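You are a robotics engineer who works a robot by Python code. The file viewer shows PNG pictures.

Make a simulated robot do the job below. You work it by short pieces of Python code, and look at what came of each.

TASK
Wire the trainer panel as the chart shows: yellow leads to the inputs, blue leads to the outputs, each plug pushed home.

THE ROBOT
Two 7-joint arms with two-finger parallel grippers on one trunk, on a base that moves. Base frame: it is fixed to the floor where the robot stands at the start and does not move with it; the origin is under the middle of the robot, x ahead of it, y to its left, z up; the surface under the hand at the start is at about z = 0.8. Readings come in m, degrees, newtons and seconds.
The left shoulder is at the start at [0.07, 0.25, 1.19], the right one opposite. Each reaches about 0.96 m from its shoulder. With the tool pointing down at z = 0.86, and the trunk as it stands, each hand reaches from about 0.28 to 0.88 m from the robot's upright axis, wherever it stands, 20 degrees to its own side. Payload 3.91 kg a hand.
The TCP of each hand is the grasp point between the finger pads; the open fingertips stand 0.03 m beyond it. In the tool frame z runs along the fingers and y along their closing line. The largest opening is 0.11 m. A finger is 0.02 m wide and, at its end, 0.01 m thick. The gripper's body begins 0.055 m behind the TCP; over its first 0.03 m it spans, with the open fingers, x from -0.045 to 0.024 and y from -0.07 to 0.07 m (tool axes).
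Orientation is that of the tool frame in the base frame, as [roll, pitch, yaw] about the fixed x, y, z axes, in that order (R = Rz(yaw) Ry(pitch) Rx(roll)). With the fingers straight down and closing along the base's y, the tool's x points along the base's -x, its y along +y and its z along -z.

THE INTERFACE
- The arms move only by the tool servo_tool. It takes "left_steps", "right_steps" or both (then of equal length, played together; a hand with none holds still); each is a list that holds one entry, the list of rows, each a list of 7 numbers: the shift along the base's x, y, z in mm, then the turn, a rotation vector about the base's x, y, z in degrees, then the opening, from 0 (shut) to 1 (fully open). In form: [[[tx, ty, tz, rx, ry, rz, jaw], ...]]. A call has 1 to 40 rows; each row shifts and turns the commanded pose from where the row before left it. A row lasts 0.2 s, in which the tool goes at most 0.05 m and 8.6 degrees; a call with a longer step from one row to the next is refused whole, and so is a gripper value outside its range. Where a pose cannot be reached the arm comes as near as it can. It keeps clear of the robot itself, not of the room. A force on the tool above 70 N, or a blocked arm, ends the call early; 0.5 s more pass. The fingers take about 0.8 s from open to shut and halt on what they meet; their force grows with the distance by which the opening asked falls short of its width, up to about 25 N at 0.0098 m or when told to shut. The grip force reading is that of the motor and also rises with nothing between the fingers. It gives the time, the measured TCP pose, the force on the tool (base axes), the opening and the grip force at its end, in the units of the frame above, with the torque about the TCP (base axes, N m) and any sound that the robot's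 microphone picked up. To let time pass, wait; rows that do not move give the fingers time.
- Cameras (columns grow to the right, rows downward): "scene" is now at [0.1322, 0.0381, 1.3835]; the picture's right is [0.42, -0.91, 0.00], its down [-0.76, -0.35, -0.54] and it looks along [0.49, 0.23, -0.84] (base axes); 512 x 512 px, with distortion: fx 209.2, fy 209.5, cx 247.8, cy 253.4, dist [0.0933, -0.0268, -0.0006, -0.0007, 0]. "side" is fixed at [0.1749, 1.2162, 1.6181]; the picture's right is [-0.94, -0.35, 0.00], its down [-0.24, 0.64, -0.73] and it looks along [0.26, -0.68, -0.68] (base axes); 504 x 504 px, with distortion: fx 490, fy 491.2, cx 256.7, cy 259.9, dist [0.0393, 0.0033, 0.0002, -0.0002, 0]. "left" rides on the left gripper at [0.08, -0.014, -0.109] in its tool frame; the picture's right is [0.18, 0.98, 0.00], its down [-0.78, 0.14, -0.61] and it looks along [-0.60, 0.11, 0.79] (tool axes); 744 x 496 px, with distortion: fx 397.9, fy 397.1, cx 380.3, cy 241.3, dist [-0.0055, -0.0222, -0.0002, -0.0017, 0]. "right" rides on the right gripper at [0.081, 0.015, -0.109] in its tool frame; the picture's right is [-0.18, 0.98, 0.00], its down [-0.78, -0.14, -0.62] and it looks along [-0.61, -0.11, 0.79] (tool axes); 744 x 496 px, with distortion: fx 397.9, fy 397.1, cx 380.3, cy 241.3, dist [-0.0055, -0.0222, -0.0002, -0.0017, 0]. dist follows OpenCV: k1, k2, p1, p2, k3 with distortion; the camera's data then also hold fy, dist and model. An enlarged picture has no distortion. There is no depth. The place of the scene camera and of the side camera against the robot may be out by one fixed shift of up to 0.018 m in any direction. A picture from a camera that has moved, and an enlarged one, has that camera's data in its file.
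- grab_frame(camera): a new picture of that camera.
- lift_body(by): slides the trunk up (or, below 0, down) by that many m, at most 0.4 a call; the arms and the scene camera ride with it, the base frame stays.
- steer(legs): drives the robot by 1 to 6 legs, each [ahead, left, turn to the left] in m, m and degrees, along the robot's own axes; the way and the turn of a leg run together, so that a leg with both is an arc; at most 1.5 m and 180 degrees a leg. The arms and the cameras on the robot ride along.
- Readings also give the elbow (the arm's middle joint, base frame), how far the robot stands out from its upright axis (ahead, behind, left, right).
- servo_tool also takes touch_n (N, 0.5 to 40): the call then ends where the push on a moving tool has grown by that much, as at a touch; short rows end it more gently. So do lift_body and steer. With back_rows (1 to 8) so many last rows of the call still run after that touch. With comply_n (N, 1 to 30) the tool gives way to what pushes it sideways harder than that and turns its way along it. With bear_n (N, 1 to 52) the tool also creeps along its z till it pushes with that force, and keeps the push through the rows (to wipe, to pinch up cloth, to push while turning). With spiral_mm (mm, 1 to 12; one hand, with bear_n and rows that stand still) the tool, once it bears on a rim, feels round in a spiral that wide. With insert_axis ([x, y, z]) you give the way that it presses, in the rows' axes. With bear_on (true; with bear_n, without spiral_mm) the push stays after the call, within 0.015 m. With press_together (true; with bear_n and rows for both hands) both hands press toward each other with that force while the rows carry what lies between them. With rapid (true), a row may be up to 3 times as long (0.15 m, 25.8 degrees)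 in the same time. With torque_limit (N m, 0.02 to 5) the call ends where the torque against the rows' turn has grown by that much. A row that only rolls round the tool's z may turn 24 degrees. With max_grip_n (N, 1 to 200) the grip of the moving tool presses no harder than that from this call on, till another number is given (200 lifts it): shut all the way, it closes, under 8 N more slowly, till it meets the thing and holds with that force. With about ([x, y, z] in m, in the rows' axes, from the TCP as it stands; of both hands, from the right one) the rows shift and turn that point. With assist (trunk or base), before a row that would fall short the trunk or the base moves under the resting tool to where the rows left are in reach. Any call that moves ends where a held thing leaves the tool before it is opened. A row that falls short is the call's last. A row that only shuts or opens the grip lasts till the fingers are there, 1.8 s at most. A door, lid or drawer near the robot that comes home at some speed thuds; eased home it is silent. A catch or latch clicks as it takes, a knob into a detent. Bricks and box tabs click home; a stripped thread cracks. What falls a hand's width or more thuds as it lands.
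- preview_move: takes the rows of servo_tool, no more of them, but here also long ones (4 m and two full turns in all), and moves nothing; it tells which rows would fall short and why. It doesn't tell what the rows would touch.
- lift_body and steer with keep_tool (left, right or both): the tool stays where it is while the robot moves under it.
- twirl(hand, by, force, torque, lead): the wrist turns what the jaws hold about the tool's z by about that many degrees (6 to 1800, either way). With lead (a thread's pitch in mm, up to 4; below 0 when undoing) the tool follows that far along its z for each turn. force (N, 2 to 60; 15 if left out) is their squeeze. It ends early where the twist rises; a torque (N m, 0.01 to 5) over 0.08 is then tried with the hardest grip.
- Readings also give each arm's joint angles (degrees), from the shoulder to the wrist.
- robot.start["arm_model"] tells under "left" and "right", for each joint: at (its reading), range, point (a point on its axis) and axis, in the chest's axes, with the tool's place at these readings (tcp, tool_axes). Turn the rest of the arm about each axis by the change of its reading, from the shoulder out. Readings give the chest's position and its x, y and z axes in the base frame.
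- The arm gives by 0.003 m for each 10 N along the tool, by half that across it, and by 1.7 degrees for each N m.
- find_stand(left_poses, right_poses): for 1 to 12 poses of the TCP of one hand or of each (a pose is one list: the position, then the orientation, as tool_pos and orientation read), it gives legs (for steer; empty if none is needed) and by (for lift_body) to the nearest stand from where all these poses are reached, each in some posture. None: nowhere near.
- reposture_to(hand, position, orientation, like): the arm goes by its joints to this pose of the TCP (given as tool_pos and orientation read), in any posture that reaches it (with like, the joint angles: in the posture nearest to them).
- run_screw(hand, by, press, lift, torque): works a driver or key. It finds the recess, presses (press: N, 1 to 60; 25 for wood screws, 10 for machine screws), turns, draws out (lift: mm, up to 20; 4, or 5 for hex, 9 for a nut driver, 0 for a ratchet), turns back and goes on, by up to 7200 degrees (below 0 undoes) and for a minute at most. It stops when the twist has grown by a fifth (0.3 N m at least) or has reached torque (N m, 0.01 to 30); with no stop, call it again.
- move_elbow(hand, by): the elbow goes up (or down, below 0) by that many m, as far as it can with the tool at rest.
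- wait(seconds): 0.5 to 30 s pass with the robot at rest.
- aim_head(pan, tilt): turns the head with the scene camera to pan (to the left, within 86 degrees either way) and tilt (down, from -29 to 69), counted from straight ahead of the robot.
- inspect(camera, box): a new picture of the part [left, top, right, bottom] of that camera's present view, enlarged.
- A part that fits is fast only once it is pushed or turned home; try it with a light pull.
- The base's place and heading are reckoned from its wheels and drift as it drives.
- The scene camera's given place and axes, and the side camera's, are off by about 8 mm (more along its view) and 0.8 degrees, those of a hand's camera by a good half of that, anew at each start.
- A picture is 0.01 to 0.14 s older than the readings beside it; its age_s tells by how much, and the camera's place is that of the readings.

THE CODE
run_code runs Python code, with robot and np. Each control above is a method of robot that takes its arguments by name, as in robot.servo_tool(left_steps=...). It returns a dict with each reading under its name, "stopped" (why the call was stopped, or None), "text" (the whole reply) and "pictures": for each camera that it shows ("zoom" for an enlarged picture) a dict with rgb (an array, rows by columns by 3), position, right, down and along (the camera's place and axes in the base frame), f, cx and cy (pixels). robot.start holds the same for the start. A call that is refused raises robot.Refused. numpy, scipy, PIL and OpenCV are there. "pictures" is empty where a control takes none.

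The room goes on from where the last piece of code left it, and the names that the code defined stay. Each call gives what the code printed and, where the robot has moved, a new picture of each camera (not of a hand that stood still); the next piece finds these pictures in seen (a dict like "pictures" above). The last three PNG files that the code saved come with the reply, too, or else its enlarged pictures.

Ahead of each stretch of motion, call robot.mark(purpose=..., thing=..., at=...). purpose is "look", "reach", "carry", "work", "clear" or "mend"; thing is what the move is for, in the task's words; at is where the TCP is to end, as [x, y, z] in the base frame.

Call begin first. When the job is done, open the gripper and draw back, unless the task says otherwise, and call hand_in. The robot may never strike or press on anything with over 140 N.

Request:
begin()

```text
The code runs in /workdir/runs/start0.
clock: 0.0
left_tool_pos: [0.4409, 0.4582, 1.2511]
left_orientation: [-180.0, 0.0, -179.8]
left_ft_force: [-0.1, -0.6, 0.0]
left_moment: [-0.04, 0.03, 0.01]
left_gripper_width: 0.1103
left_finger_force: 0.1
left_joint angles: [-2.1, 119.2, 20.5, 107.3, 123.2, -96.4, 25.2]
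left_elbow: [0.0959, 0.5961, 1.3919]
right_tool_pos: [0.5006, 0.0285, 1.29]
right_orientation: [-179.9, -0.1, -180.0]
right_ft_force: [1.5, -0.2, -0.3]
right_moment: [0.01, 0.0, -0.04]
right_gripper_width: 0.11
right_finger_force: 0.1
right_joint angles: [107.7, 10.3, -67.6, 87.4, -72.1, 115.2, -95.4]
right_elbow: [0.4451, -0.3011, 1.3183]
trunk travel left (down, up): [-0.625, 0.315]
robot x, y, heading: [-0.004, -0.0027, 0.1]
stands out: [0.545, 0.29, 0.683, 0.377]
chest position: [0.0024, 0.0032, 1.1902]
chest axes: [[1.0, 0.0, -0.0032], [0.0, 1.0, -0.0017], [0.0032, 0.0017, 1.0]]
head pan, tilt: [24.7, 57.0]
at 0 s; pictures: scene, right, left, side
```

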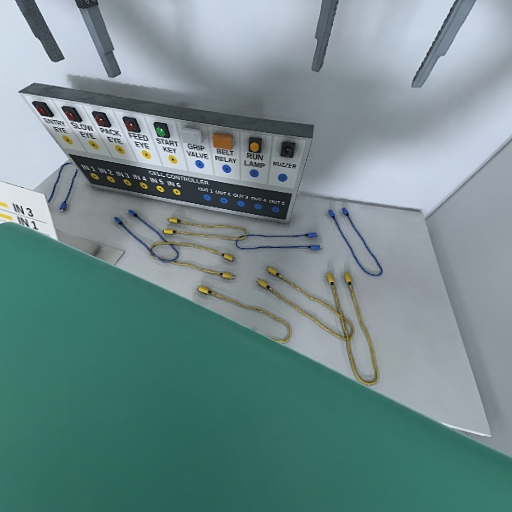

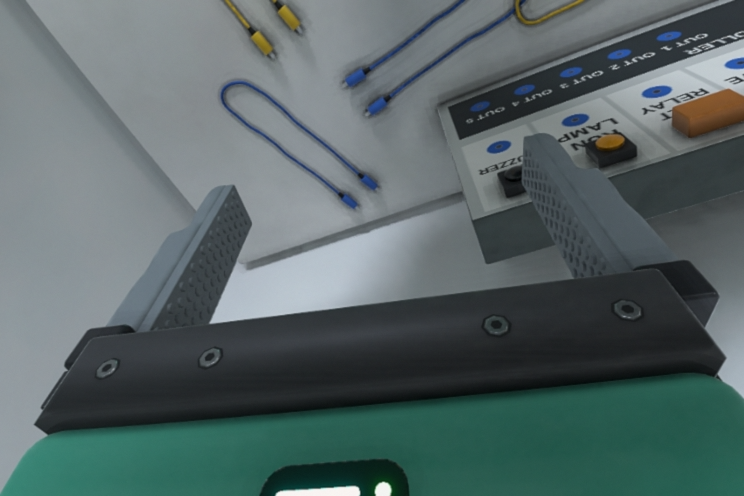

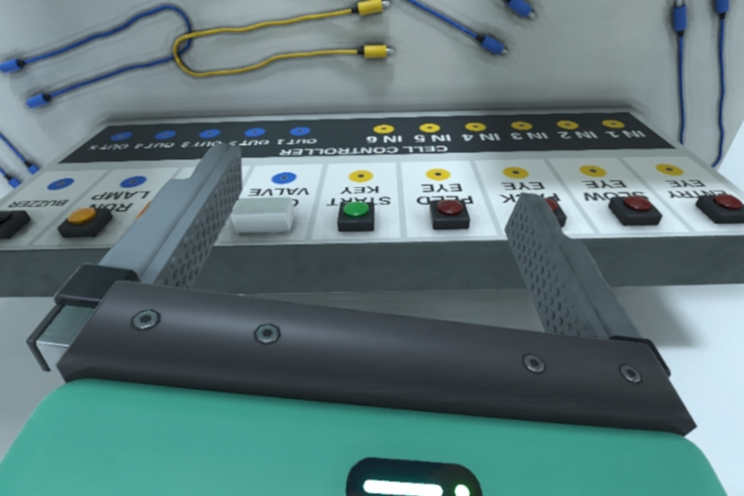

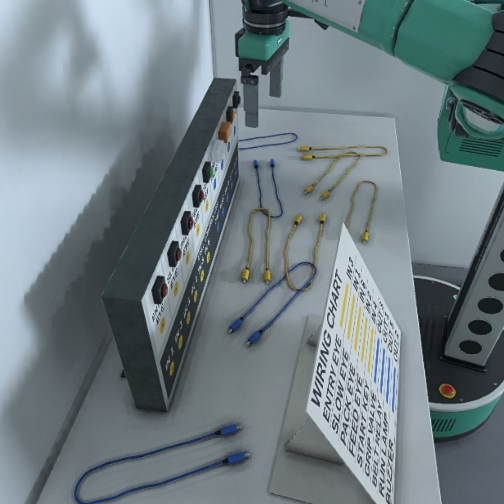

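```python
import pprint
print(robot.start.keys())
pprint.pprint(robot.start['arm_model'])
for k,v in robot.start['pictures'].items():
    print(k,{a:b for a,b in v.items() if a!='rgb'})
r=robot.inspect(camera='side',box=[290,215,420,504])
print(r['text'])
r=robot.inspect(camera='scene',box=[0,70,330,240])
r=robot.inspect(camera='scene',box=[90,180,400,400])
```

```text
dict_keys(['stopped', 'text', 'clock', 'left_tool_pos', 'left_orientation', 'left_ft_force', 'left_moment', 'left_gripper_width', 'left_finger_force', 'left_joint angles', 'left_elbow', 'right_tool_pos', 'right_orientation', 'right_ft_force', 'right_moment', 'right_gripper_width', 'right_finger_force', 'right_joint angles', 'right_elbow', 'trunk travel left (down, up)', 'robot x, y, heading', 'stands out', 'chest position', 'chest axes', 'head pan, tilt', 'pictures', 'arm_model'])
{'left': {'at': [-2.14, 119.16, 20.5, 107.33, 123.18, -96.41, 25.25],
          'axis': [[0.0, -1.0, -0.0017],
                   [0.9994, 0.0001, -0.034],
                   [-0.0166, -0.8725, -0.4884],
                   [0.3221, 0.4577, -0.8287],
                   [-0.8987, 0.4231, -0.1156],
                   [-0.4255, -0.905, -0.0048],
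                   [-0.0057, -0.0026, 1.0]],
          'point': [[0.0661, 0.1724, 0.0008],
                    [0.0661, 0.248, 0.001],
                    [0.0681, 0.3527, 0.0596],
                    [0.0917, 0.5936, 0.2018],
                    [0.2041, 0.5591, 0.2264],
                    [0.4302, 0.4527, 0.2555],
                    [0.4305, 0.4528, 0.2005]],
          'range': [[-66.0, 170.0],
                    [-23.0, 147.0],
                    [-147.0, 147.0],
                    [2.0, 144.0],
                    [-164.0, 164.0],
                    [-115.0, 115.0],
                    [-172.0, 172.0]],
          'slides': [False, False, False, False, False, False, False],
          'tcp': [0.4312, 0.4532, 0.0655],
          'tool_axes': [[-1.0, -0.0011, -0.0057],
                        [-0.0011, 1.0, 0.0026],
                        [0.0057, 0.0026, -1.0]]},
 'right': {'at': [107.69, 10.3, -67.6, 87.44, -72.09, 115.17, -95.37],
           'axis': [[0.0, -1.0, -0.0017],
                    [0.307, 0.0016, -0.9517],
                    [0.9364, -0.1793, 0.3017],
                    [-0.3486, -0.3764, 0.8583],
                    [0.0821, 0.9, 0.428],
                    [-0.9956, 0.0933, -0.0052],
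                    [0.0055, 0.0025, -1.0]],
           'point': [[0.0661, -0.1764, 0.0003],
                     [0.0661, -0.252, 0.0001],
                     [0.1785, -0.2735, 0.0363],
                     [0.4415, -0.3055, 0.1291],
                     [0.4699, -0.2033, 0.1855],
                     [0.4906, 0.0231, 0.2932],
                     [0.4909, 0.0232, 0.2382]],
           'range': [[-66.0, 170.0],
                     [-23.0, 147.0],
                     [-147.0, 147.0],
                     [2.0, 144.0],
                     [-164.0, 164.0],
                     [-115.0, 115.0],
                     [-172.0, 172.0]],
           'slides': [False, False, False, False, False, False, False],
           'tcp': [0.4916, 0.0236, 0.1032],
           'tool_axes': [[-1.0, -0.0003, -0.0055],
                         [-0.0003, 1.0, 0.0025],
                         [0.0055, 0.0025, -1.0]]}}
scene {'position': array([0.1322, 0.0381, 1.3835]), 'right': array([ 4.182e-01, -9.084e-01,  2.000e-04]), 'down': array([-0.7634, -0.3515, -0.5419]), 'along': array([ 0.4923,  0.2265, -0.8405]), 'f': 209.2, 'cx': 247.8, 'cy': 253.4, 'fy': 209.5, 'dist': array([ 0.0933, -0.0268, -0.0006, -0.0007,  0.    ]), 'model': 'radial', 'age_s': 0.026}
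right {'position': array([0.4207, 0.0434, 1.3977]), 'right': array([1.770e-01, 9.843e-01, 5.000e-04]), 'down': array([ 0.7751, -0.1397,  0.6162]), 'along': array([ 0.6065, -0.1086, -0.7876]), 'f': 397.9, 'cx': 380.3, 'cy': 241.3, 'fy': 397.1, 'dist': array([-0.0055, -0.0222, -0.0002, -0.0017,  0.    ]), 'model': 'radial', 'age_s': 0.029}
left {'position': array([0.3591, 0.4429, 1.3606]), 'right': array([-0.1784,  0.984 , -0.0016]), 'down': array([0.7754, 0.1415, 0.6154]), 'along': array([ 0.6057,  0.1086, -0.7883]), 'f': 397.9, 'cx': 380.3, 'cy': 241.3, 'fy': 397.1, 'dist': array([-0.0055, -0.0222, -0.0002, -0.0017,  0.    ]), 'model': 'radial', 'age_s': 0.019}
side {'position': array([0.1749, 1.2162, 1.6181]), 'right': array([-0.937 , -0.3494,  0.    ]), 'down': array([-0.2388,  0.6404, -0.73  ]), 'along': array([ 0.2551, -0.684 , -0.6835]), 'f': 490.0, 'cx': 256.7, 'cy': 259.9, 'fy': 491.2, 'dist': array([ 0.0393,  0.0033,  0.0002, -0.0002,  0.    ]), 'model': 'radial', 'age_s': 0.045}
1.76 times; it has an f, cx and cy of its own
at 0 s; pictures: 002_zoom.png, 003_zoom.png, 004_zoom.png
```

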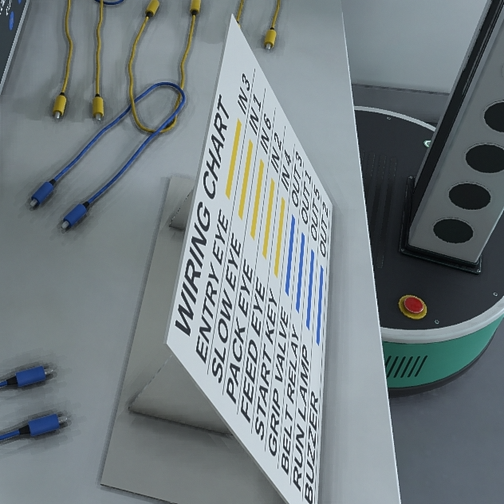

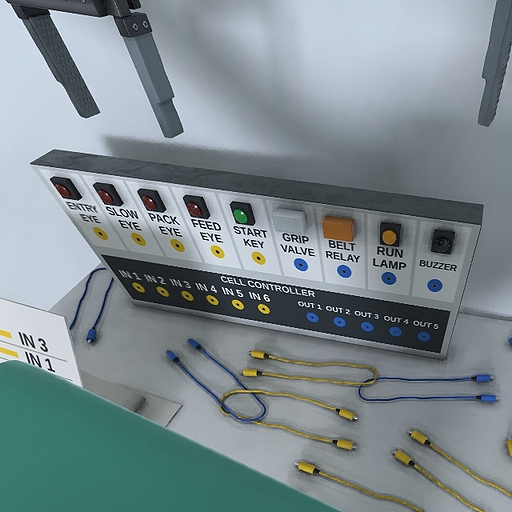

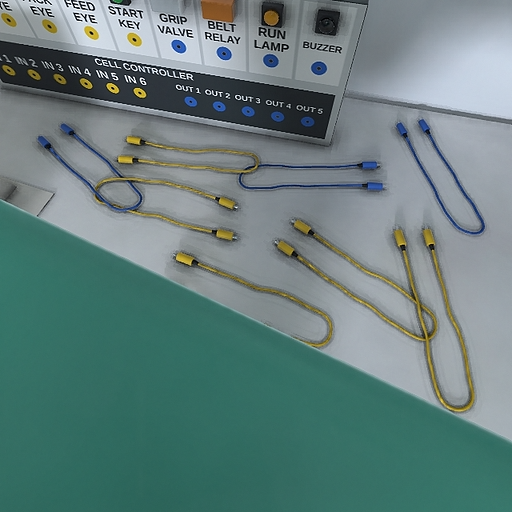

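```python
import cv2
from PIL import Image
def save(a,name): Image.fromarray(a).save(name)
def ray(p,uv):
    uv=np.array(uv,float).reshape(-1,1,2)
    K=np.array([[p['f'],0,p['cx']],[0,p.get('fy',p['f']),p['cy']],[0,0,1]])
    d=np.array(p.get('dist',np.zeros(5)),float)
    n=cv2.undistortPointsIter(uv,K,d,None,None,(cv2.TERM_CRITERIA_COUNT|cv2.TERM_CRITERIA_EPS,50,1e-9)).reshape(-1,2)
    R=np.array([p['right'],p['down'],p['along']])
    v=np.c_[n,np.ones(len(n))]@R
    return v/np.linalg.norm(v,axis=1,keepdims=True)
def proj(p,X):
    X=np.array(X,float).reshape(-1,3)
    R=np.array([p['right'],p['down'],p['along']])
    c=(X-p['position'])@R.T
    K=np.array([[p['f'],0,p['cx']],[0,p.get('fy',p['f']),p['cy']],[0,0,1]])
    d=np.array(p.get('dist',np.zeros(5)),float)
    return cv2.projectPoints(c,np.zeros(3),np.zeros(3),K,d)[0].reshape(-1,2)
def onz(p,uv,z):
    v=ray(p,uv); t=(z-p['position'][2])/v[:,2]
    return p['position']+v*t[:,None]
def tri(*obs):
    A=np.zeros((3,3));b=np.zeros(3);rs=[]
    for p,uv in obs:
        v=ray(p,uv)[0];M=np.eye(3)-np.outer(v,v);A+=M;b+=M@p['position'];rs.append((M,p['position']))
    X=np.linalg.solve(A,b)
    return X,[np.linalg.norm(M@(X-o)) for M,o in rs]
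S0=robot.start['pictures']
z1=robot.inspect(camera='side',box=[305,220,410,370])['pictures']['zoom']
z2=robot.inspect(camera='side',box=[300,340,420,504])['pictures']['zoom']
print({a:b for a,b in z1.items() if a!='rgb'})
# rectify with homography from side's picture corners
z=robot.inspect(camera='side',box=[300,215,420,504])['pictures']['zoom']
print(z['rgb'].shape)
def warpquad(zs,p,quad,W,H):
    Hm=cv2.getPerspectiveTransform(np.float32([[0,0],[W,0],[W,H],[0,H]]),np.float32(quad))
    g=np.stack(np.meshgrid(np.arange(W),np.arange(H)),-1).reshape(-1,1,2).astype(np.float32)
    uv=cv2.perspectiveTransform(g,Hm).reshape(-1,2)
    X=p['position']+ray(p,uv)
    out=np.zeros((H,W,3),np.uint8)
    for zz in zs:
        q=proj(zz,X).reshape(H,W,2).astype(np.float32)
        im=cv2.remap(zz['rgb'],q[...,0],q[...,1],cv2.INTER_CUBIC)
        h,w=zz['rgb'].shape[:2]
        m=(q[...,0]>1)&(q[...,0]<w-2)&(q[...,1]>1)&(q[...,1]<h-2)
        out[m]=im[m]
    return out
z3=robot.inspect(camera='side',box=[325,250,410,335])['pictures']['zoom']
z4=robot.inspect(camera='side',box=[335,300,420,385])['pictures']['zoom']
o=warpquad([z,z1,z2,z3,z4],S0['side'],[[307,409],[344,222],[402,335],[393,530]],900,700)
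save(o,'chart.png')
```

```text
{'position': array([0.1749, 1.2162, 1.6181]), 'right': array([-0.937 , -0.3494,  0.    ]), 'down': array([-0.2388,  0.6404, -0.73  ]), 'along': array([ 0.2551, -0.684 , -0.6835]), 'f': 1653.7, 'cx': -87.0, 'cy': 134.1, 'age_s': 0.045}
(504, 504, 3)
at 0 s; pictures: chart.png
```

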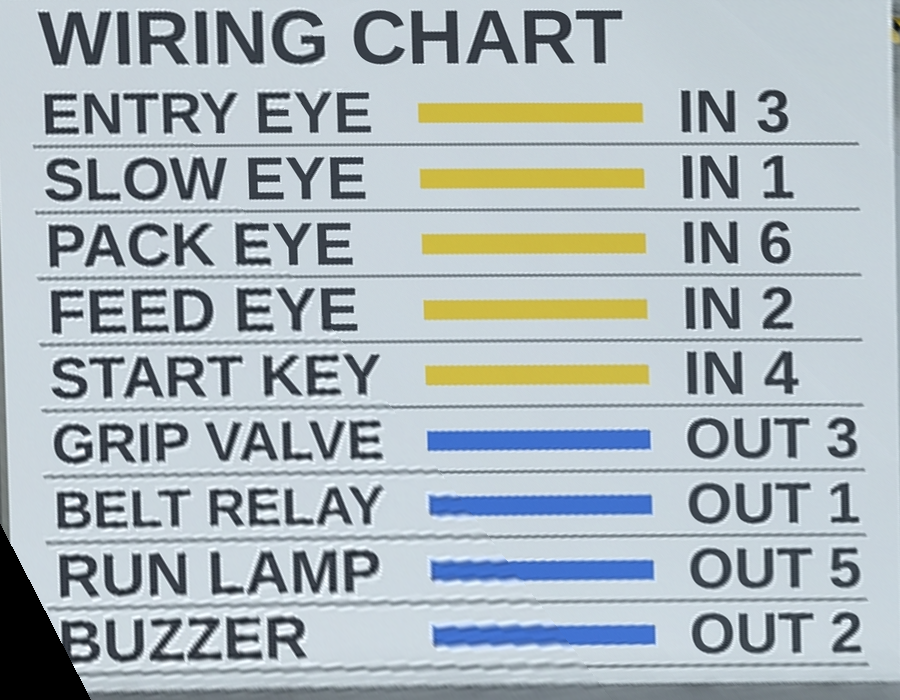

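```python
Z={}
def zoom(cam,box,name=None):
    z=robot.inspect(camera=cam,box=list(box))['pictures']['zoom']
    if name: Z[name]=z
    return z
a=zoom('left',[330,0,450,80],'l1')
b=zoom('side',[205,260,295,350],'s1')
c=zoom('side',[130,290,230,420],'s2')
```

```text
at 0 s; pictures: 010_zoom.png, 011_zoom.png, 012_zoom.png
```

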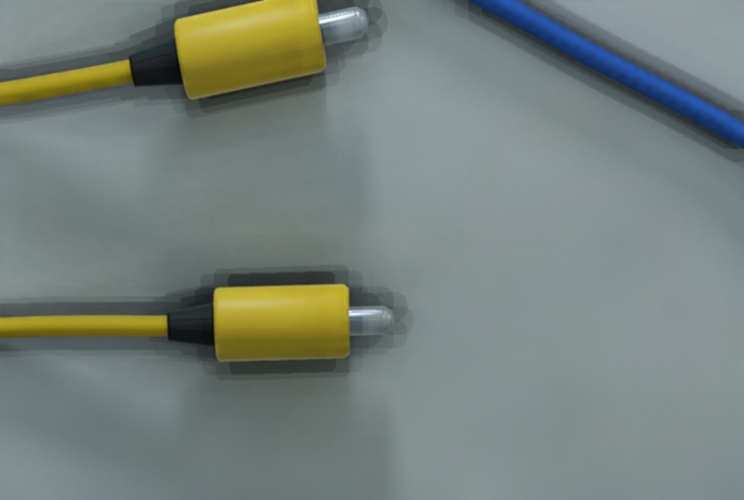

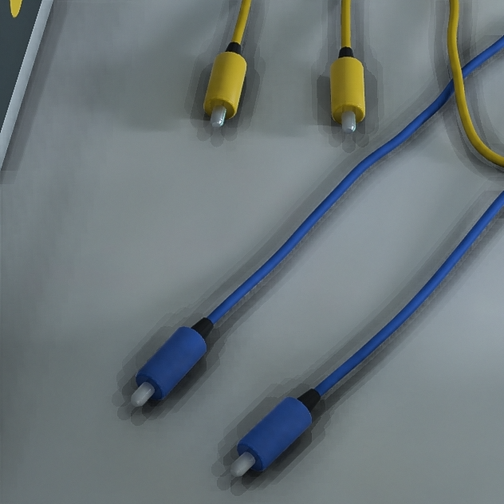

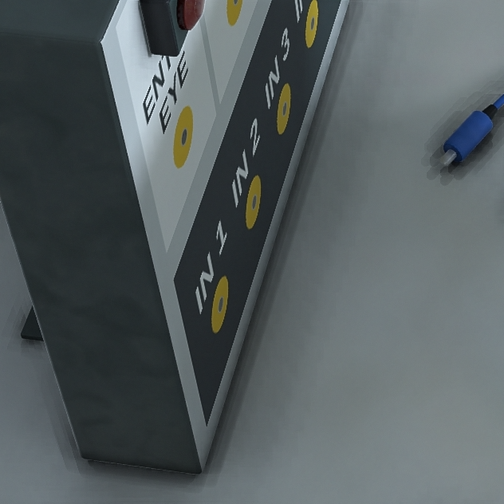

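```python
a=zoom('left',[360,100,700,230],'l2')
b=zoom('left',[40,100,380,230],'l3')
c=zoom('right',[430,10,744,200],'r1')
```

```text
at 0 s; pictures: 013_zoom.png, 014_zoom.png, 015_zoom.png
```

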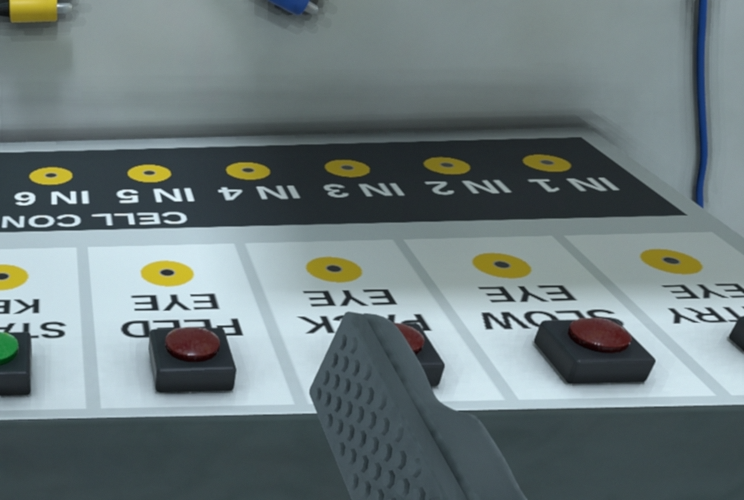

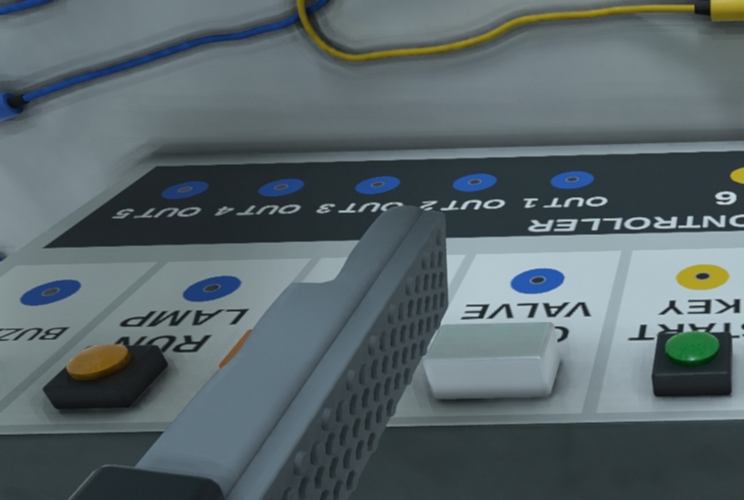

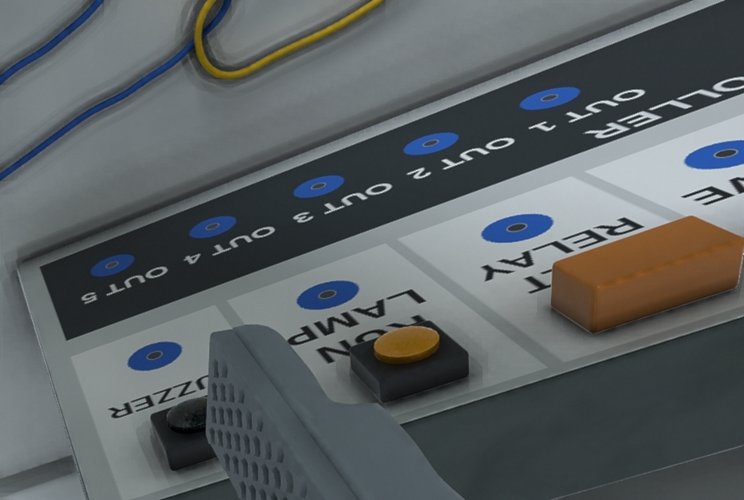

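```python
a=zoom('scene',[15,75,165,225],'c1')
b=zoom('scene',[165,100,315,250],'c2')
c=zoom('side',[90,70,290,420],'s3')
```

```text
at 0 s; pictures: 016_zoom.png, 017_zoom.png, 018_zoom.png
```

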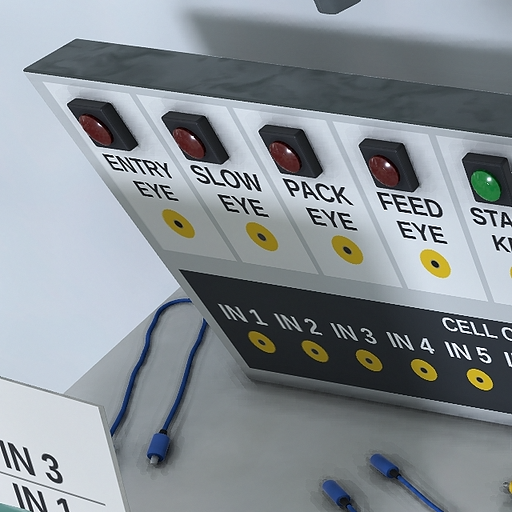

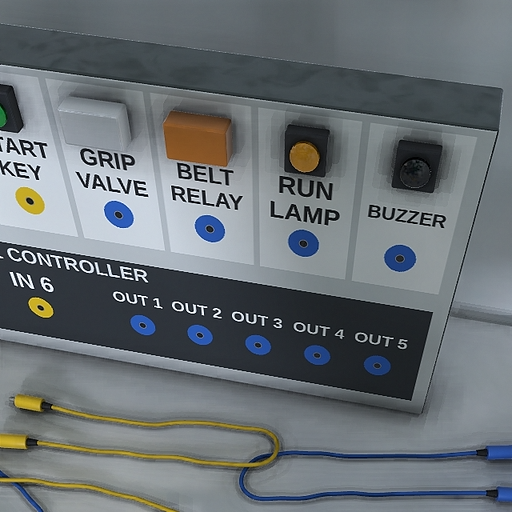

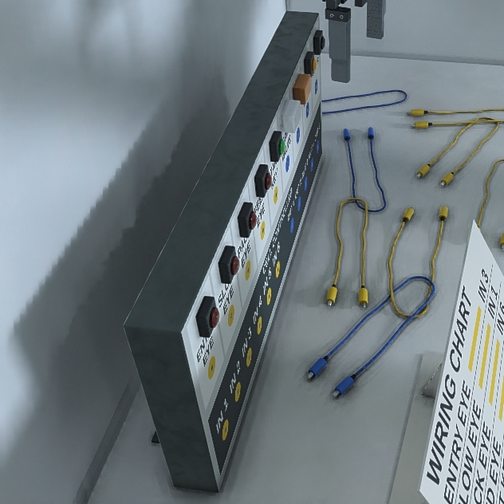

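```python
from scipy import ndimage as ndi
def colmask(rgb,col):
    f=rgb.astype(float);R,G,B=f[...,0],f[...,1],f[...,2]
    if col=='y': return ((np.minimum(R,G)-B)/(R+G+B+30)>0.16)
    else: return ((B-R)/(R+G+B+30)>0.17)
def blob_at(z,uv,col,rad=45):
    m=colmask(z['rgb'],col)
    m=ndi.binary_fill_holes(ndi.binary_closing(m,iterations=1))
    lab,n=ndi.label(m)
    u,v=int(round(uv[0])),int(round(uv[1]))
    l=lab[v,u]
    if l==0: return None
    yy,xx=np.nonzero(lab==l)
    return np.array([xx.mean(),yy.mean()]),len(xx)
obs={}
def add(name,zn,uv):
    col='y' if name in YN else 'b'
    r=blob_at(Z[zn],uv,col)
    if r is None: print('miss',name,zn);return
    if np.linalg.norm(r[0]-uv)>4: print('far',name,zn,r)
    obs.setdefault(name,[]).append((zn,r[0]))
YN=['ENTRY','SLOW','PACK','FEED','START']+['IN%d'%i for i in range(1,7)]
BN=['GRIP','BELT','LAMP','BUZZER']+['OUT%d'%i for i in range(1,6)]
for n,uv in dict(IN1=(547,162),IN2=(447,165),IN3=(347,168),IN4=(247,171),IN5=(149,173),IN6=(51,175),ENTRY=(671,261),SLOW=(501,265),PACK=(333,269),FEED=(167,272)).items(): add(n,'l2',uv)
for n,uv in dict(OUT5=(185,190),OUT4=(281,187),OUT3=(377,184),OUT2=(474,182),OUT1=(572,180),START=(702,276),GRIP=(537,280),LAMP=(212,288),BUZZER=(50,292)).items(): add(n,'l3',uv)
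for n,uv in dict(OUT5=(112,265),OUT4=(212,226),OUT3=(318,186),OUT2=(430,143),OUT1=(549,98),BELT=(516,228),LAMP=(328,294),BUZZER=(154,355)).items(): add(n,'r1',uv)
for n,uv in dict(IN1=(261,342),IN2=(314,351),IN3=(369,360),IN4=(424,370),IN5=(480,380),ENTRY=(178,223),SLOW=(261,236),PACK=(347,250),FEED=(435,264)).items(): add(n,'c1',uv)
for n,uv in dict(IN6=(40,307),START=(30,200),GRIP=(118,214),BELT=(210,228),LAMP=(303,243),BUZZER=(400,258),OUT1=(142,325),OUT2=(199,335),OUT3=(258,344),OUT4=(317,355),OUT5=(377,365)).items(): add(n,'c2',uv)
for n,uv in dict(IN1=(219,304),IN2=(253,202),IN3=(284,109),ENTRY=(184,136)).items(): add(n,'s2',uv)
SK={}
for n in YN+BN:
    X,e=tri(*[(Z[zn],uv) for zn,uv in obs[n]])
    SK[n]=X
    print(n,X.round(4),[(o[0],round(x*1000,1)) for o,x in zip(obs[n],e)])
```

```text
ENTRY [0.4952 0.7876 0.9972] [('l2', np.float64(14.5)), ('c1', np.float64(13.6)), ('s2', np.float64(4.7))]
SLOW [0.4902 0.6697 1.0313] [('l2', np.float64(5.6)), ('c1', np.float64(5.6))]
PACK [0.5075 0.6001 1.0281] [('l2', np.float64(4.2)), ('c1', np.float64(4.2))]
FEED [0.5254 0.5296 1.0242] [('l2', np.float64(2.9)), ('c1', np.float64(2.9))]
START [0.5436 0.4578 1.0202] [('l3', np.float64(1.9)), ('c2', np.float64(1.9))]
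IN1 [0.4948 0.7851 0.8745] [('l2', np.float64(15.6)), ('c1', np.float64(13.5)), ('s2', np.float64(5.6))]
IN2 [0.5069 0.7266 0.8747] [('l2', np.float64(15.1)), ('c1', np.float64(12.8)), ('s2', np.float64(6.0))]
IN3 [0.519  0.6683 0.875 ] [('l2', np.float64(14.7)), ('c1', np.float64(12.1)), ('s2', np.float64(6.5))]
IN4 [0.5127 0.5867 0.9089] [('l2', np.float64(4.9)), ('c1', np.float64(4.9))]
IN5 [0.5254 0.534  0.9062] [('l2', np.float64(4.1)), ('c1', np.float64(4.1))]
IN6 [0.5383 0.4809 0.9032] [('l2', np.float64(3.5)), ('c2', np.float64(3.5))]
GRIP [0.562  0.3842 1.0163] [('l3', np.float64(1.0)), ('c2', np.float64(1.0))]
BELT [0.5913 0.3061 0.9989] [('r1', np.float64(11.2)), ('c2', np.float64(11.2))]
LAMP [0.6066 0.2266 0.9995] [('l3', np.float64(1.1)), ('r1', np.float64(11.1)), ('c2', np.float64(11.1))]
BUZZER [0.6235 0.1481 0.9988] [('l3', np.float64(1.4)), ('r1', np.float64(11.0)), ('c2', np.float64(10.7))]
OUT1 [0.5716 0.3793 0.8823] [('l3', np.float64(0.9)), ('r1', np.float64(11.5)), ('c2', np.float64(12.3))]
OUT2 [0.5842 0.3227 0.881 ] [('l3', np.float64(0.6)), ('r1', np.float64(11.6)), ('c2', np.float64(12.0))]
OUT3 [0.5967 0.2658 0.88  ] [('l3', np.float64(0.4)), ('r1', np.float64(11.6)), ('c2', np.float64(11.8))]
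OUT4 [0.6091 0.2088 0.8792] [('l3', np.float64(0.5)), ('r1', np.float64(11.5)), ('c2', np.float64(11.5))]
OUT5 [0.6215 0.1517 0.8785] [('l3', np.float64(0.7)), ('r1', np.float64(11.4)), ('c2', np.float64(11.1))]
at 0 s; pictures: none, as the robot has not moved
```

```python
a=zoom('side',[225,120,405,300],'s4')
b=zoom('side',[60,330,260,504],'s5')
c=zoom('scene',[190,190,400,400],'c3')
```

```text
at 0 s; pictures: 019_zoom.png, 020_zoom.png, 021_zoom.png
```

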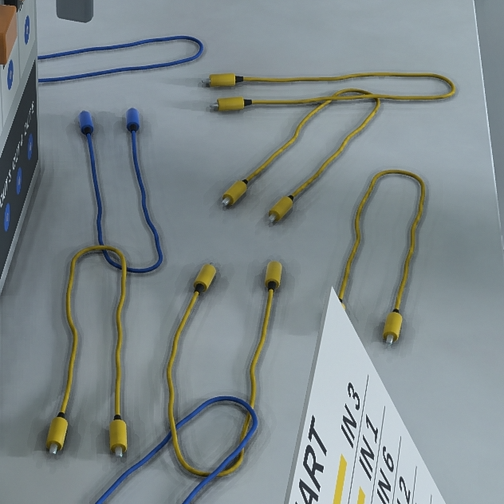

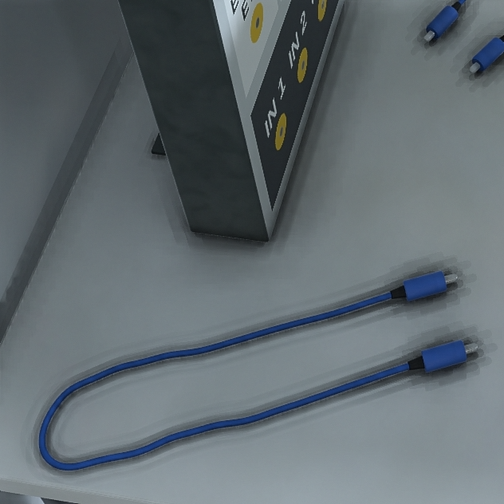

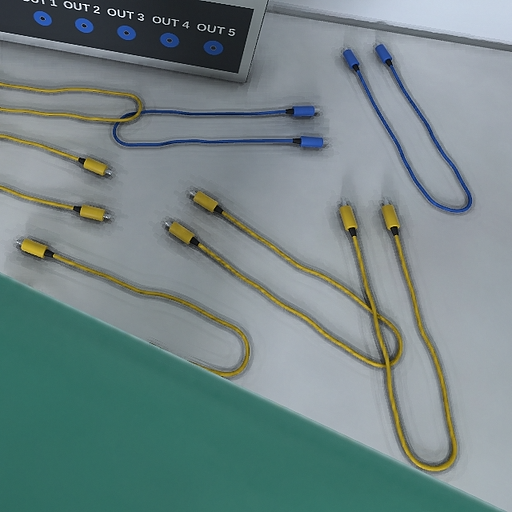

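```python
a=zoom('scene',[100,170,250,320],'c4')
b=zoom('right',[200,0,530,220],'r2')
c=zoom('left',[440,0,744,200],'l4')
```

```text
at 0 s; pictures: 022_zoom.png, 023_zoom.png, 024_zoom.png
```

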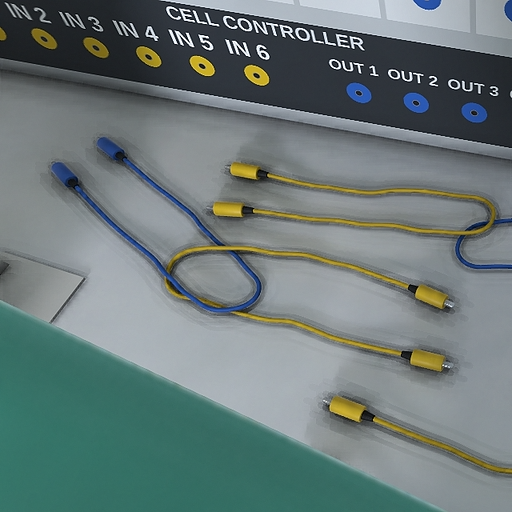

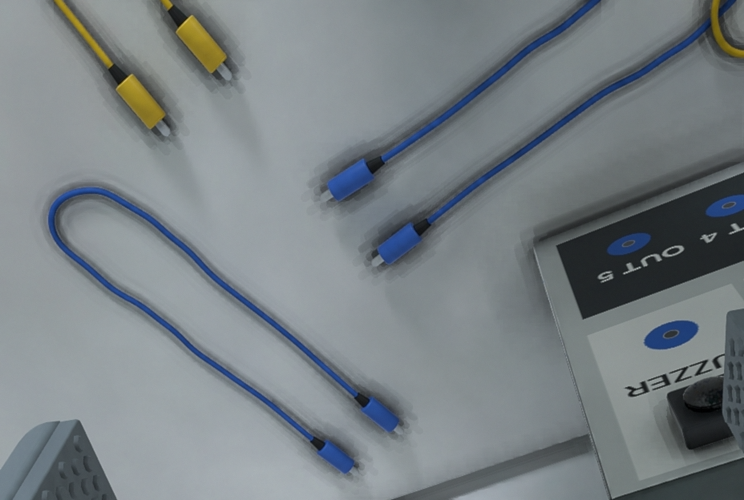

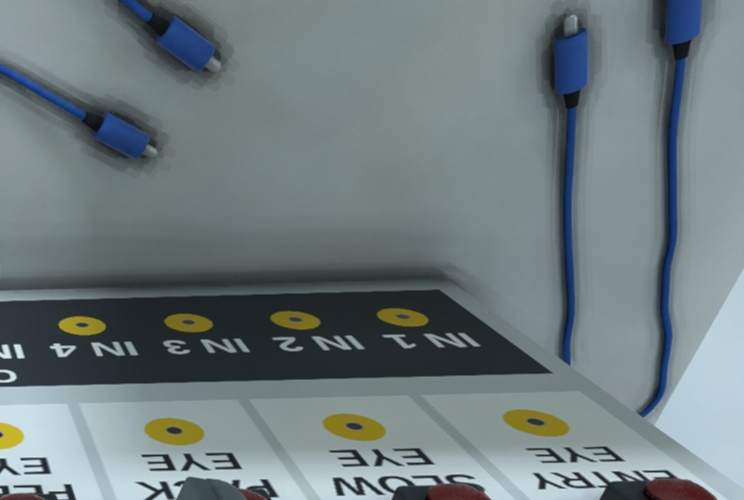

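```python
from scipy.optimize import least_squares
from scipy.spatial.transform import Rotation as Ro
def plugblob(z,uv,col,k):
    m=colmask(z['rgb'],col)
    m=ndi.binary_fill_holes(ndi.binary_closing(m,iterations=1))
    ker=cv2.getStructuringElement(cv2.MORPH_ELLIPSE,(k,k))
    m=cv2.morphologyEx(m.astype(np.uint8),cv2.MORPH_OPEN,ker)
    lab,n=ndi.label(m);l=lab[int(uv[1]),int(uv[0])]
    if l==0: return None
    yy,xx=np.nonzero(lab==l)
    return np.array([xx.mean(),yy.mean()])
pobs={}
def padd(zn,d,k):
    for n,uv in d.items():
        c=plugblob(Z[zn],uv,n[0].lower(),k)
        if c is None or np.linalg.norm(c-uv)>4: print('bad',zn,n,c); c=np.array(uv,float)
        pobs.setdefault(n,[]).append((zn,c))
padd('s4',dict(Y1a=(57,431),Y1b=(118,434),Y2a=(205,276),Y2b=(274,274),Y3a=(393,325),Y4a=(235,192),Y4b=(281,208),Y5a=(230,104),Y5b=(222,80),B3a=(86,121),B3b=(133,118)),7)
padd('s5',dict(B1a=(425,285),B1b=(444,355),B2a=(443,21),B2b=(489,54)),9)
padd('c3',dict(Y2a=(95,166),Y2b=(92,212),Y3a=(34,248),Y4a=(205,201),Y4b=(181,232),Y5a=(348,216),Y5b=(390,215),B3a=(303,112),B3b=(312,143),B4a=(351,59),B4b=(383,54)),7)
padd('c4',dict(Y1a=(243,171),Y1b=(228,209),B2a=(109,148),B2b=(64,174)),7)
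padd('c1',dict(B1a=(158,446)),7)
padd('r2',dict(Y5a=(201,43),Y5b=(140,101),B3a=(398,243),B3b=(350,180),B4a=(380,414),B4b=(337,457)),11)
padd('l4',dict(B2a=(124,134),B2b=(187,44),B1a=(570,62)),13)
padd('l1',dict(Y1a=(282,322)),31)
Z['l0']=S0['left']
padd('l0',dict(B3a=(38,100),B3b=(13,65)),5)
camof=lambda zn:{'l':'left','r':'right','c':'scene','s':'side'}[zn[0]]
CN=['scene','side','left','right']
def corr(p,c):
    q=dict(p);Rm=Ro.from_rotvec(c[3:]).as_matrix()
    q['position']=p['position']+c[:3]
    for k in('right','down','along'): q[k]=Rm@p[k]
    return q
def sockets(pp):
    x0,y0,z0,yaw,tilt,dl,du,gap,zu,off=pp
    n=np.array([np.cos(yaw)*np.cos(tilt),np.sin(yaw)*np.cos(tilt),-np.sin(tilt)]);r=np.array([np.sin(yaw),-np.cos(yaw),0]);up=np.cross(r,n)
    O=np.array([x0,y0,z0]);d={}
    for i in range(6): d['IN%d'%(i+1)]=O+r*dl*i
    for i in range(5): d['OUT%d'%(i+1)]=O+r*(dl*(5+i)+gap)
    for i,nm in enumerate(['ENTRY','SLOW','PACK','FEED','START','GRIP','BELT','LAMP','BUZZER']): d[nm]=O+up*zu+r*(off+du*i)
    return d
PN=sorted(pobs)
def unpack(x):
    cs={n:x[6*i:6*i+6] for i,n in enumerate(CN)}
    return cs,x[24:34],x[34],{n:np.r_[x[35+2*i:37+2*i],x[34]] for i,n in enumerate(PN)}
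def res(x):
    cs,pp,zp,pl=unpack(x);sk=sockets(pp);r=[]
    for dd,X,s in((obs,sk,0.15),(pobs,pl,0.3)):
        for n,l in dd.items():
            for zn,uv in l:
                c=camof(zn);z=corr(Z[zn],cs[c])
                r+=list((proj(z,X[n])[0]-uv)*S0[c]['f']/z['f']/s)
    for n in CN:
        sp,sr=(0.009,0.008) if n in('scene','side') else (0.003,0.005)
        r+=list(cs[n][:3]/sp)+list(cs[n][3:]/sr)
    return np.array(r)
x0=np.r_[np.zeros(24),[0.495,0.785,0.875,0.2,0,0.058,0.08,0.11,0.122,0],0.81,np.concatenate([onz(Z[pobs[n][0][0]],pobs[n][0][1],0.81)[0,:2] for n in PN])]
sol=least_squares(res,x0,x_scale=0.01,loss='soft_l1')
cs,pp,zp,PL=unpack(sol.x);SK=sockets(pp)
np.set_printoptions(precision=4,suppress=True,linewidth=150)
print('rms',np.sqrt(np.mean(sol.fun**2)),np.abs(sol.fun).max())
for n in CN: print(n,cs[n][:3]*1000,np.degrees(cs[n][3:]))
print(pp,np.degrees(pp[3:5]),zp)
cov=np.linalg.inv(sol.jac.T@sol.jac);print(np.sqrt(np.diag(cov))[24:35])
for n in SK: print(n,SK[n])
for n in PL: print(n,PL[n])
```

```text
rms 3.6508356920907654 50.00263085524737
scene [ -3.7975 -16.372  -10.1632] [-0.7804 -0.4294 -0.1039]
side [  1.6741  -4.2907 -12.188 ] [-0.4189  0.0575 -0.1399]
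left [-2.7929  1.2945  1.6634] [-0.0041 -0.3214  0.0444]
right [3.3988 0.1179 0.0984] [-0.1976  0.0035 -0.0978]
[ 0.4976  0.7783  0.8611  0.2082  0.0024  0.0601  0.0823  0.1102  0.1248 -0.0035] [11.9313  0.1378] 0.8096032558176424
[0.004  0.0045 0.0047 0.003  0.0033 0.0005 0.0006 0.0009 0.001  0.0002 0.0051]
IN1 [0.4976 0.7783 0.8611]
IN2 [0.51   0.7195 0.8611]
IN3 [0.5225 0.6607 0.8611]
IN4 [0.5349 0.6019 0.8611]
IN5 [0.5473 0.5431 0.8611]
IN6 [0.5597 0.4843 0.8611]
OUT1 [0.5825 0.3765 0.8611]
OUT2 [0.5949 0.3177 0.8611]
OUT3 [0.6074 0.2589 0.8611]
OUT4 [0.6198 0.2001 0.8611]
OUT5 [0.6322 0.1413 0.8611]
ENTRY [0.4972 0.7818 0.9859]
SLOW [0.5142 0.7014 0.9859]
PACK [0.5312 0.6209 0.9859]
FEED [0.5482 0.5404 0.9859]
START [0.5652 0.4599 0.9859]
GRIP [0.5822 0.3795 0.9859]
BELT [0.5992 0.299  0.9859]
LAMP [0.6162 0.2185 0.9859]
BUZZER [0.6332 0.138  0.9859]
B1a [0.3688 0.8257 0.8096]
B1b [0.3377 0.8677 0.8096]
B2a [0.445  0.6041 0.8096]
B2b [0.3973 0.6221 0.8096]
B3a [0.6246 0.0009 0.8096]
B3b [ 0.5794 -0.0219  0.8096]
B4a [ 0.7494 -0.0364  0.8096]
B4b [ 0.7801 -0.0778  0.8096]
Y1a [0.4799 0.4588 0.8096]
Y1b [0.4324 0.4433 0.8096]
Y2a [0.4255 0.2159 0.8096]
Y2b [0.3667 0.1891 0.8096]
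Y3a [0.2861 0.2244 0.8096]
Y4a [0.4374 0.0708 0.8096]
Y4b [0.3868 0.0819 0.8096]
Y5a [ 0.4893 -0.0913  0.8096]
Y5b [ 0.512  -0.137   0.8096]
at 0 s; pictures: none, as the robot has not moved
```

```python
for dd,X in((obs,SK),(pobs,PL)):
    for n,l in dd.items():
        print(n,[(zn,((proj(corr(Z[zn],cs[camof(zn)]),X[n])[0]-uv)*S0[camof(zn)]['f']/Z[zn]['f']).round(1).tolist()) for zn,uv in l])
```

```text
IN1 [('l2', [0.0, 0.0]), ('c1', [0.0, -0.0]), ('s2', [0.0, 0.1])]
IN2 [('l2', [-0.0, 0.0]), ('c1', [0.0, -0.0]), ('s2', [0.0, 0.0])]
IN3 [('l2', [-0.0, -0.0]), ('c1', [0.0, -0.0]), ('s2', [0.1, -0.1])]
IN4 [('l2', [0.0, 0.0]), ('c1', [0.0, -0.0])]
IN5 [('l2', [0.0, 0.0]), ('c1', [-0.0, 0.0])]
IN6 [('l2', [-0.0, 0.0]), ('c2', [-0.1, -0.0])]
ENTRY [('l2', [-0.0, -0.0]), ('c1', [0.0, 0.0]), ('s2', [-0.1, -0.1])]
SLOW [('l2', [0.1, -0.0]), ('c1', [-0.0, 0.0])]
PACK [('l2', [-0.1, -0.0]), ('c1', [0.0, 0.0])]
FEED [('l2', [0.1, 0.0]), ('c1', [-0.0, -0.0])]
OUT5 [('l3', [-0.0, -0.0]), ('r1', [-0.0, 0.1]), ('c2', [-0.0, 0.0])]
OUT4 [('l3', [0.0, -0.0]), ('r1', [-0.0, 0.0]), ('c2', [-0.0, 0.0])]
OUT3 [('l3', [0.0, 0.0]), ('r1', [0.0, -0.0]), ('c2', [-0.0, -0.0])]
OUT2 [('l3', [-0.0, -0.0]), ('r1', [0.0, -0.0]), ('c2', [-0.0, -0.0])]
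OUT1 [('l3', [-0.0, 0.0]), ('r1', [-0.1, -0.0]), ('c2', [-0.0, -0.0])]
START [('l3', [-0.1, 0.0]), ('c2', [-0.0, -0.0])]
GRIP [('l3', [0.1, -0.0]), ('c2', [-0.1, -0.0])]
LAMP [('l3', [-0.1, -0.0]), ('r1', [-0.1, 0.0]), ('c2', [0.1, 0.0])]
BUZZER [('l3', [0.1, -0.0]), ('r1', [0.0, 0.1]), ('c2', [0.0, 0.0])]
BELT [('r1', [0.0, -0.1]), ('c2', [0.0, 0.0])]
Y1a [('s4', [0.2, 0.5]), ('c4', [0.1, -0.4]), ('l1', [-0.1, 0.0])]
Y1b [('s4', [0.2, 0.3]), ('c4', [0.3, -0.5])]
Y2a [('s4', [0.1, 0.3]), ('c3', [0.2, -0.1])]
Y2b [('s4', [0.2, 0.4]), ('c3', [0.3, -0.2])]
Y3a [('s4', [-15.0, -3.0]), ('c3', [-0.9, 3.8])]
Y4a [('s4', [-0.1, 0.2]), ('c3', [0.1, 0.1])]
Y4b [('s4', [-0.1, 0.2]), ('c3', [0.1, 0.1])]
Y5a [('s4', [-0.2, -0.2]), ('c3', [0.1, -0.0]), ('r2', [0.0, -0.1])]
Y5b [('s4', [-0.3, -0.1]), ('c3', [0.0, 0.1]), ('r2', [0.0, -0.1])]
B3a [('s4', [0.3, -0.6]), ('c3', [-0.3, -0.2]), ('r2', [-0.1, -0.0]), ('l0', [0.0, 0.1])]
B3b [('s4', [0.2, -0.5]), ('c3', [-0.2, -0.2]), ('r2', [0.1, -0.2]), ('l0', [-0.2, 0.2])]
B1a [('s5', [-0.0, -0.4]), ('c1', [-0.2, 0.0]), ('l4', [0.1, 0.0])]
B1b [('s5', [0.0, 0.0])]
B2a [('s5', [-0.2, 0.3]), ('c4', [0.2, 0.2]), ('l4', [-0.1, -0.1])]
B2b [('s5', [0.0, 0.1]), ('c4', [0.2, 0.2]), ('l4', [0.0, 0.0])]
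B4a [('c3', [0.1, 0.1]), ('r2', [0.0, 0.0])]
B4b [('c3', [0.0, 0.1]), ('r2', [0.0, 0.0])]
at 0 s; pictures: none, as the robot has not moved
```

```python
pobs['Y3b']=[pobs['Y3a'][0]];pobs['Y3a']=[pobs['Y3a'][1]]
PN=sorted(pobs)
x0=np.r_[sol.x[:35],np.concatenate([onz(Z[pobs[n][0][0]],pobs[n][0][1],0.81)[0,:2] for n in PN])]
sol=least_squares(res,x0,x_scale=0.01,loss='soft_l1')
cs,pp,zp,PL=unpack(sol.x);SK=sockets(pp)
print('rms',np.sqrt(np.mean(sol.fun**2)),np.abs(sol.fun).max())
for n in CN: print(n,cs[n][:3]*1000,np.degrees(cs[n][3:]))
print(pp,np.degrees(pp[3:5]),zp)
def ortho(ps,z,xr=(0.05,0.9),yr=(-0.45,1.1),s=1000):
    H=int((xr[1]-xr[0])*s);W=int((yr[1]-yr[0])*s)
    g=np.stack(np.meshgrid(np.arange(W),np.arange(H)),-1).reshape(-1,2)
    X=np.c_[xr[1]-g[:,1]/s,yr[1]-g[:,0]/s,np.full(len(g),z)]
    out=np.zeros((H,W,3),np.uint8)
    for p in ps:
        q=fproj(p,X).reshape(H,W,2).astype(np.float32)
        im=cv2.remap(p['rgb'],q[...,0],q[...,1],cv2.INTER_CUBIC)
        h,w=p['rgb'].shape[:2]
        m=(q[...,0]>1)&(q[...,0]<w-2)&(q[...,1]>1)&(q[...,1]<h-2)
        out[m]=im[m]
    st=0.1 if s<1500 else 0.05
    for x in np.arange(np.ceil(xr[0]/st)*st,xr[1],st):
        v=int((xr[1]-x)*s);out[v:v+1,::4]=(255,0,0);cv2.putText(out,'%.2f'%x,(2,v-2),0,0.45,(255,0,0),1)
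    for y in np.arange(np.ceil(yr[0]/st)*st,yr[1],st):
        u=int((yr[1]-y)*s);out[::4,u:u+1]=(255,0,0);cv2.putText(out,'%.2f'%y,(u+2,12),0,0.45,(255,0,0),1)
    return out
def fproj(p,X):
    R=np.array([p['right'],p['down'],p['along']]);c=(np.asarray(X,float).reshape(-1,3)-p['position'])@R.T
    zz=np.where(c[:,2]>1e-3,c[:,2],np.nan);x=c[:,0]/zz;y=c[:,1]/zz
    k1,k2,p1,p2,k3=p.get('dist',np.zeros(5));r2=x*x+y*y
    if 'dist' in p: r2=np.where(r2<3.0,r2,np.nan)
    f=1+k1*r2+k2*r2*r2
    xd=x*f+2*p1*x*y+p2*(r2+2*x*x);yd=y*f+p1*(r2+2*y*y)+2*p2*x*y
    return np.nan_to_num(np.c_[p['f']*xd+p['cx'],p.get('fy',p['f'])*yd+p['cy']],nan=-1e4)
C=lambda zn: corr(Z[zn],cs[camof(zn)])
Z['c0']=S0['scene'];Z['s0']=S0['side'];Z['r0']=S0['right']
save(ortho([C('c0'),C('c1'),C('c3'),C('c4')],0.803),'o1.png')
save(ortho([C('s0'),C('s4'),C('s5')],0.803),'o2.png')
```

```text
rms 0.5191884128490338 1.8414859102430257
scene [ -3.4334 -16.44   -10.5951] [-0.7544 -0.4771 -0.0941]
side [  0.7272  -4.3222 -11.4468] [-0.3773 -0.0471 -0.1571]
left [-2.6637  1.2566  1.709 ] [ 0.0087 -0.3683  0.0359]
right [3.464  0.1512 0.0633] [-0.179  -0.04   -0.1049]
[ 0.4982  0.7783  0.8615  0.2081  0.0015  0.0601  0.0822  0.1102  0.1248 -0.0035] [11.9219  0.0881] 0.8099472998437431
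at 0 s; pictures: o1.png, o2.png
```

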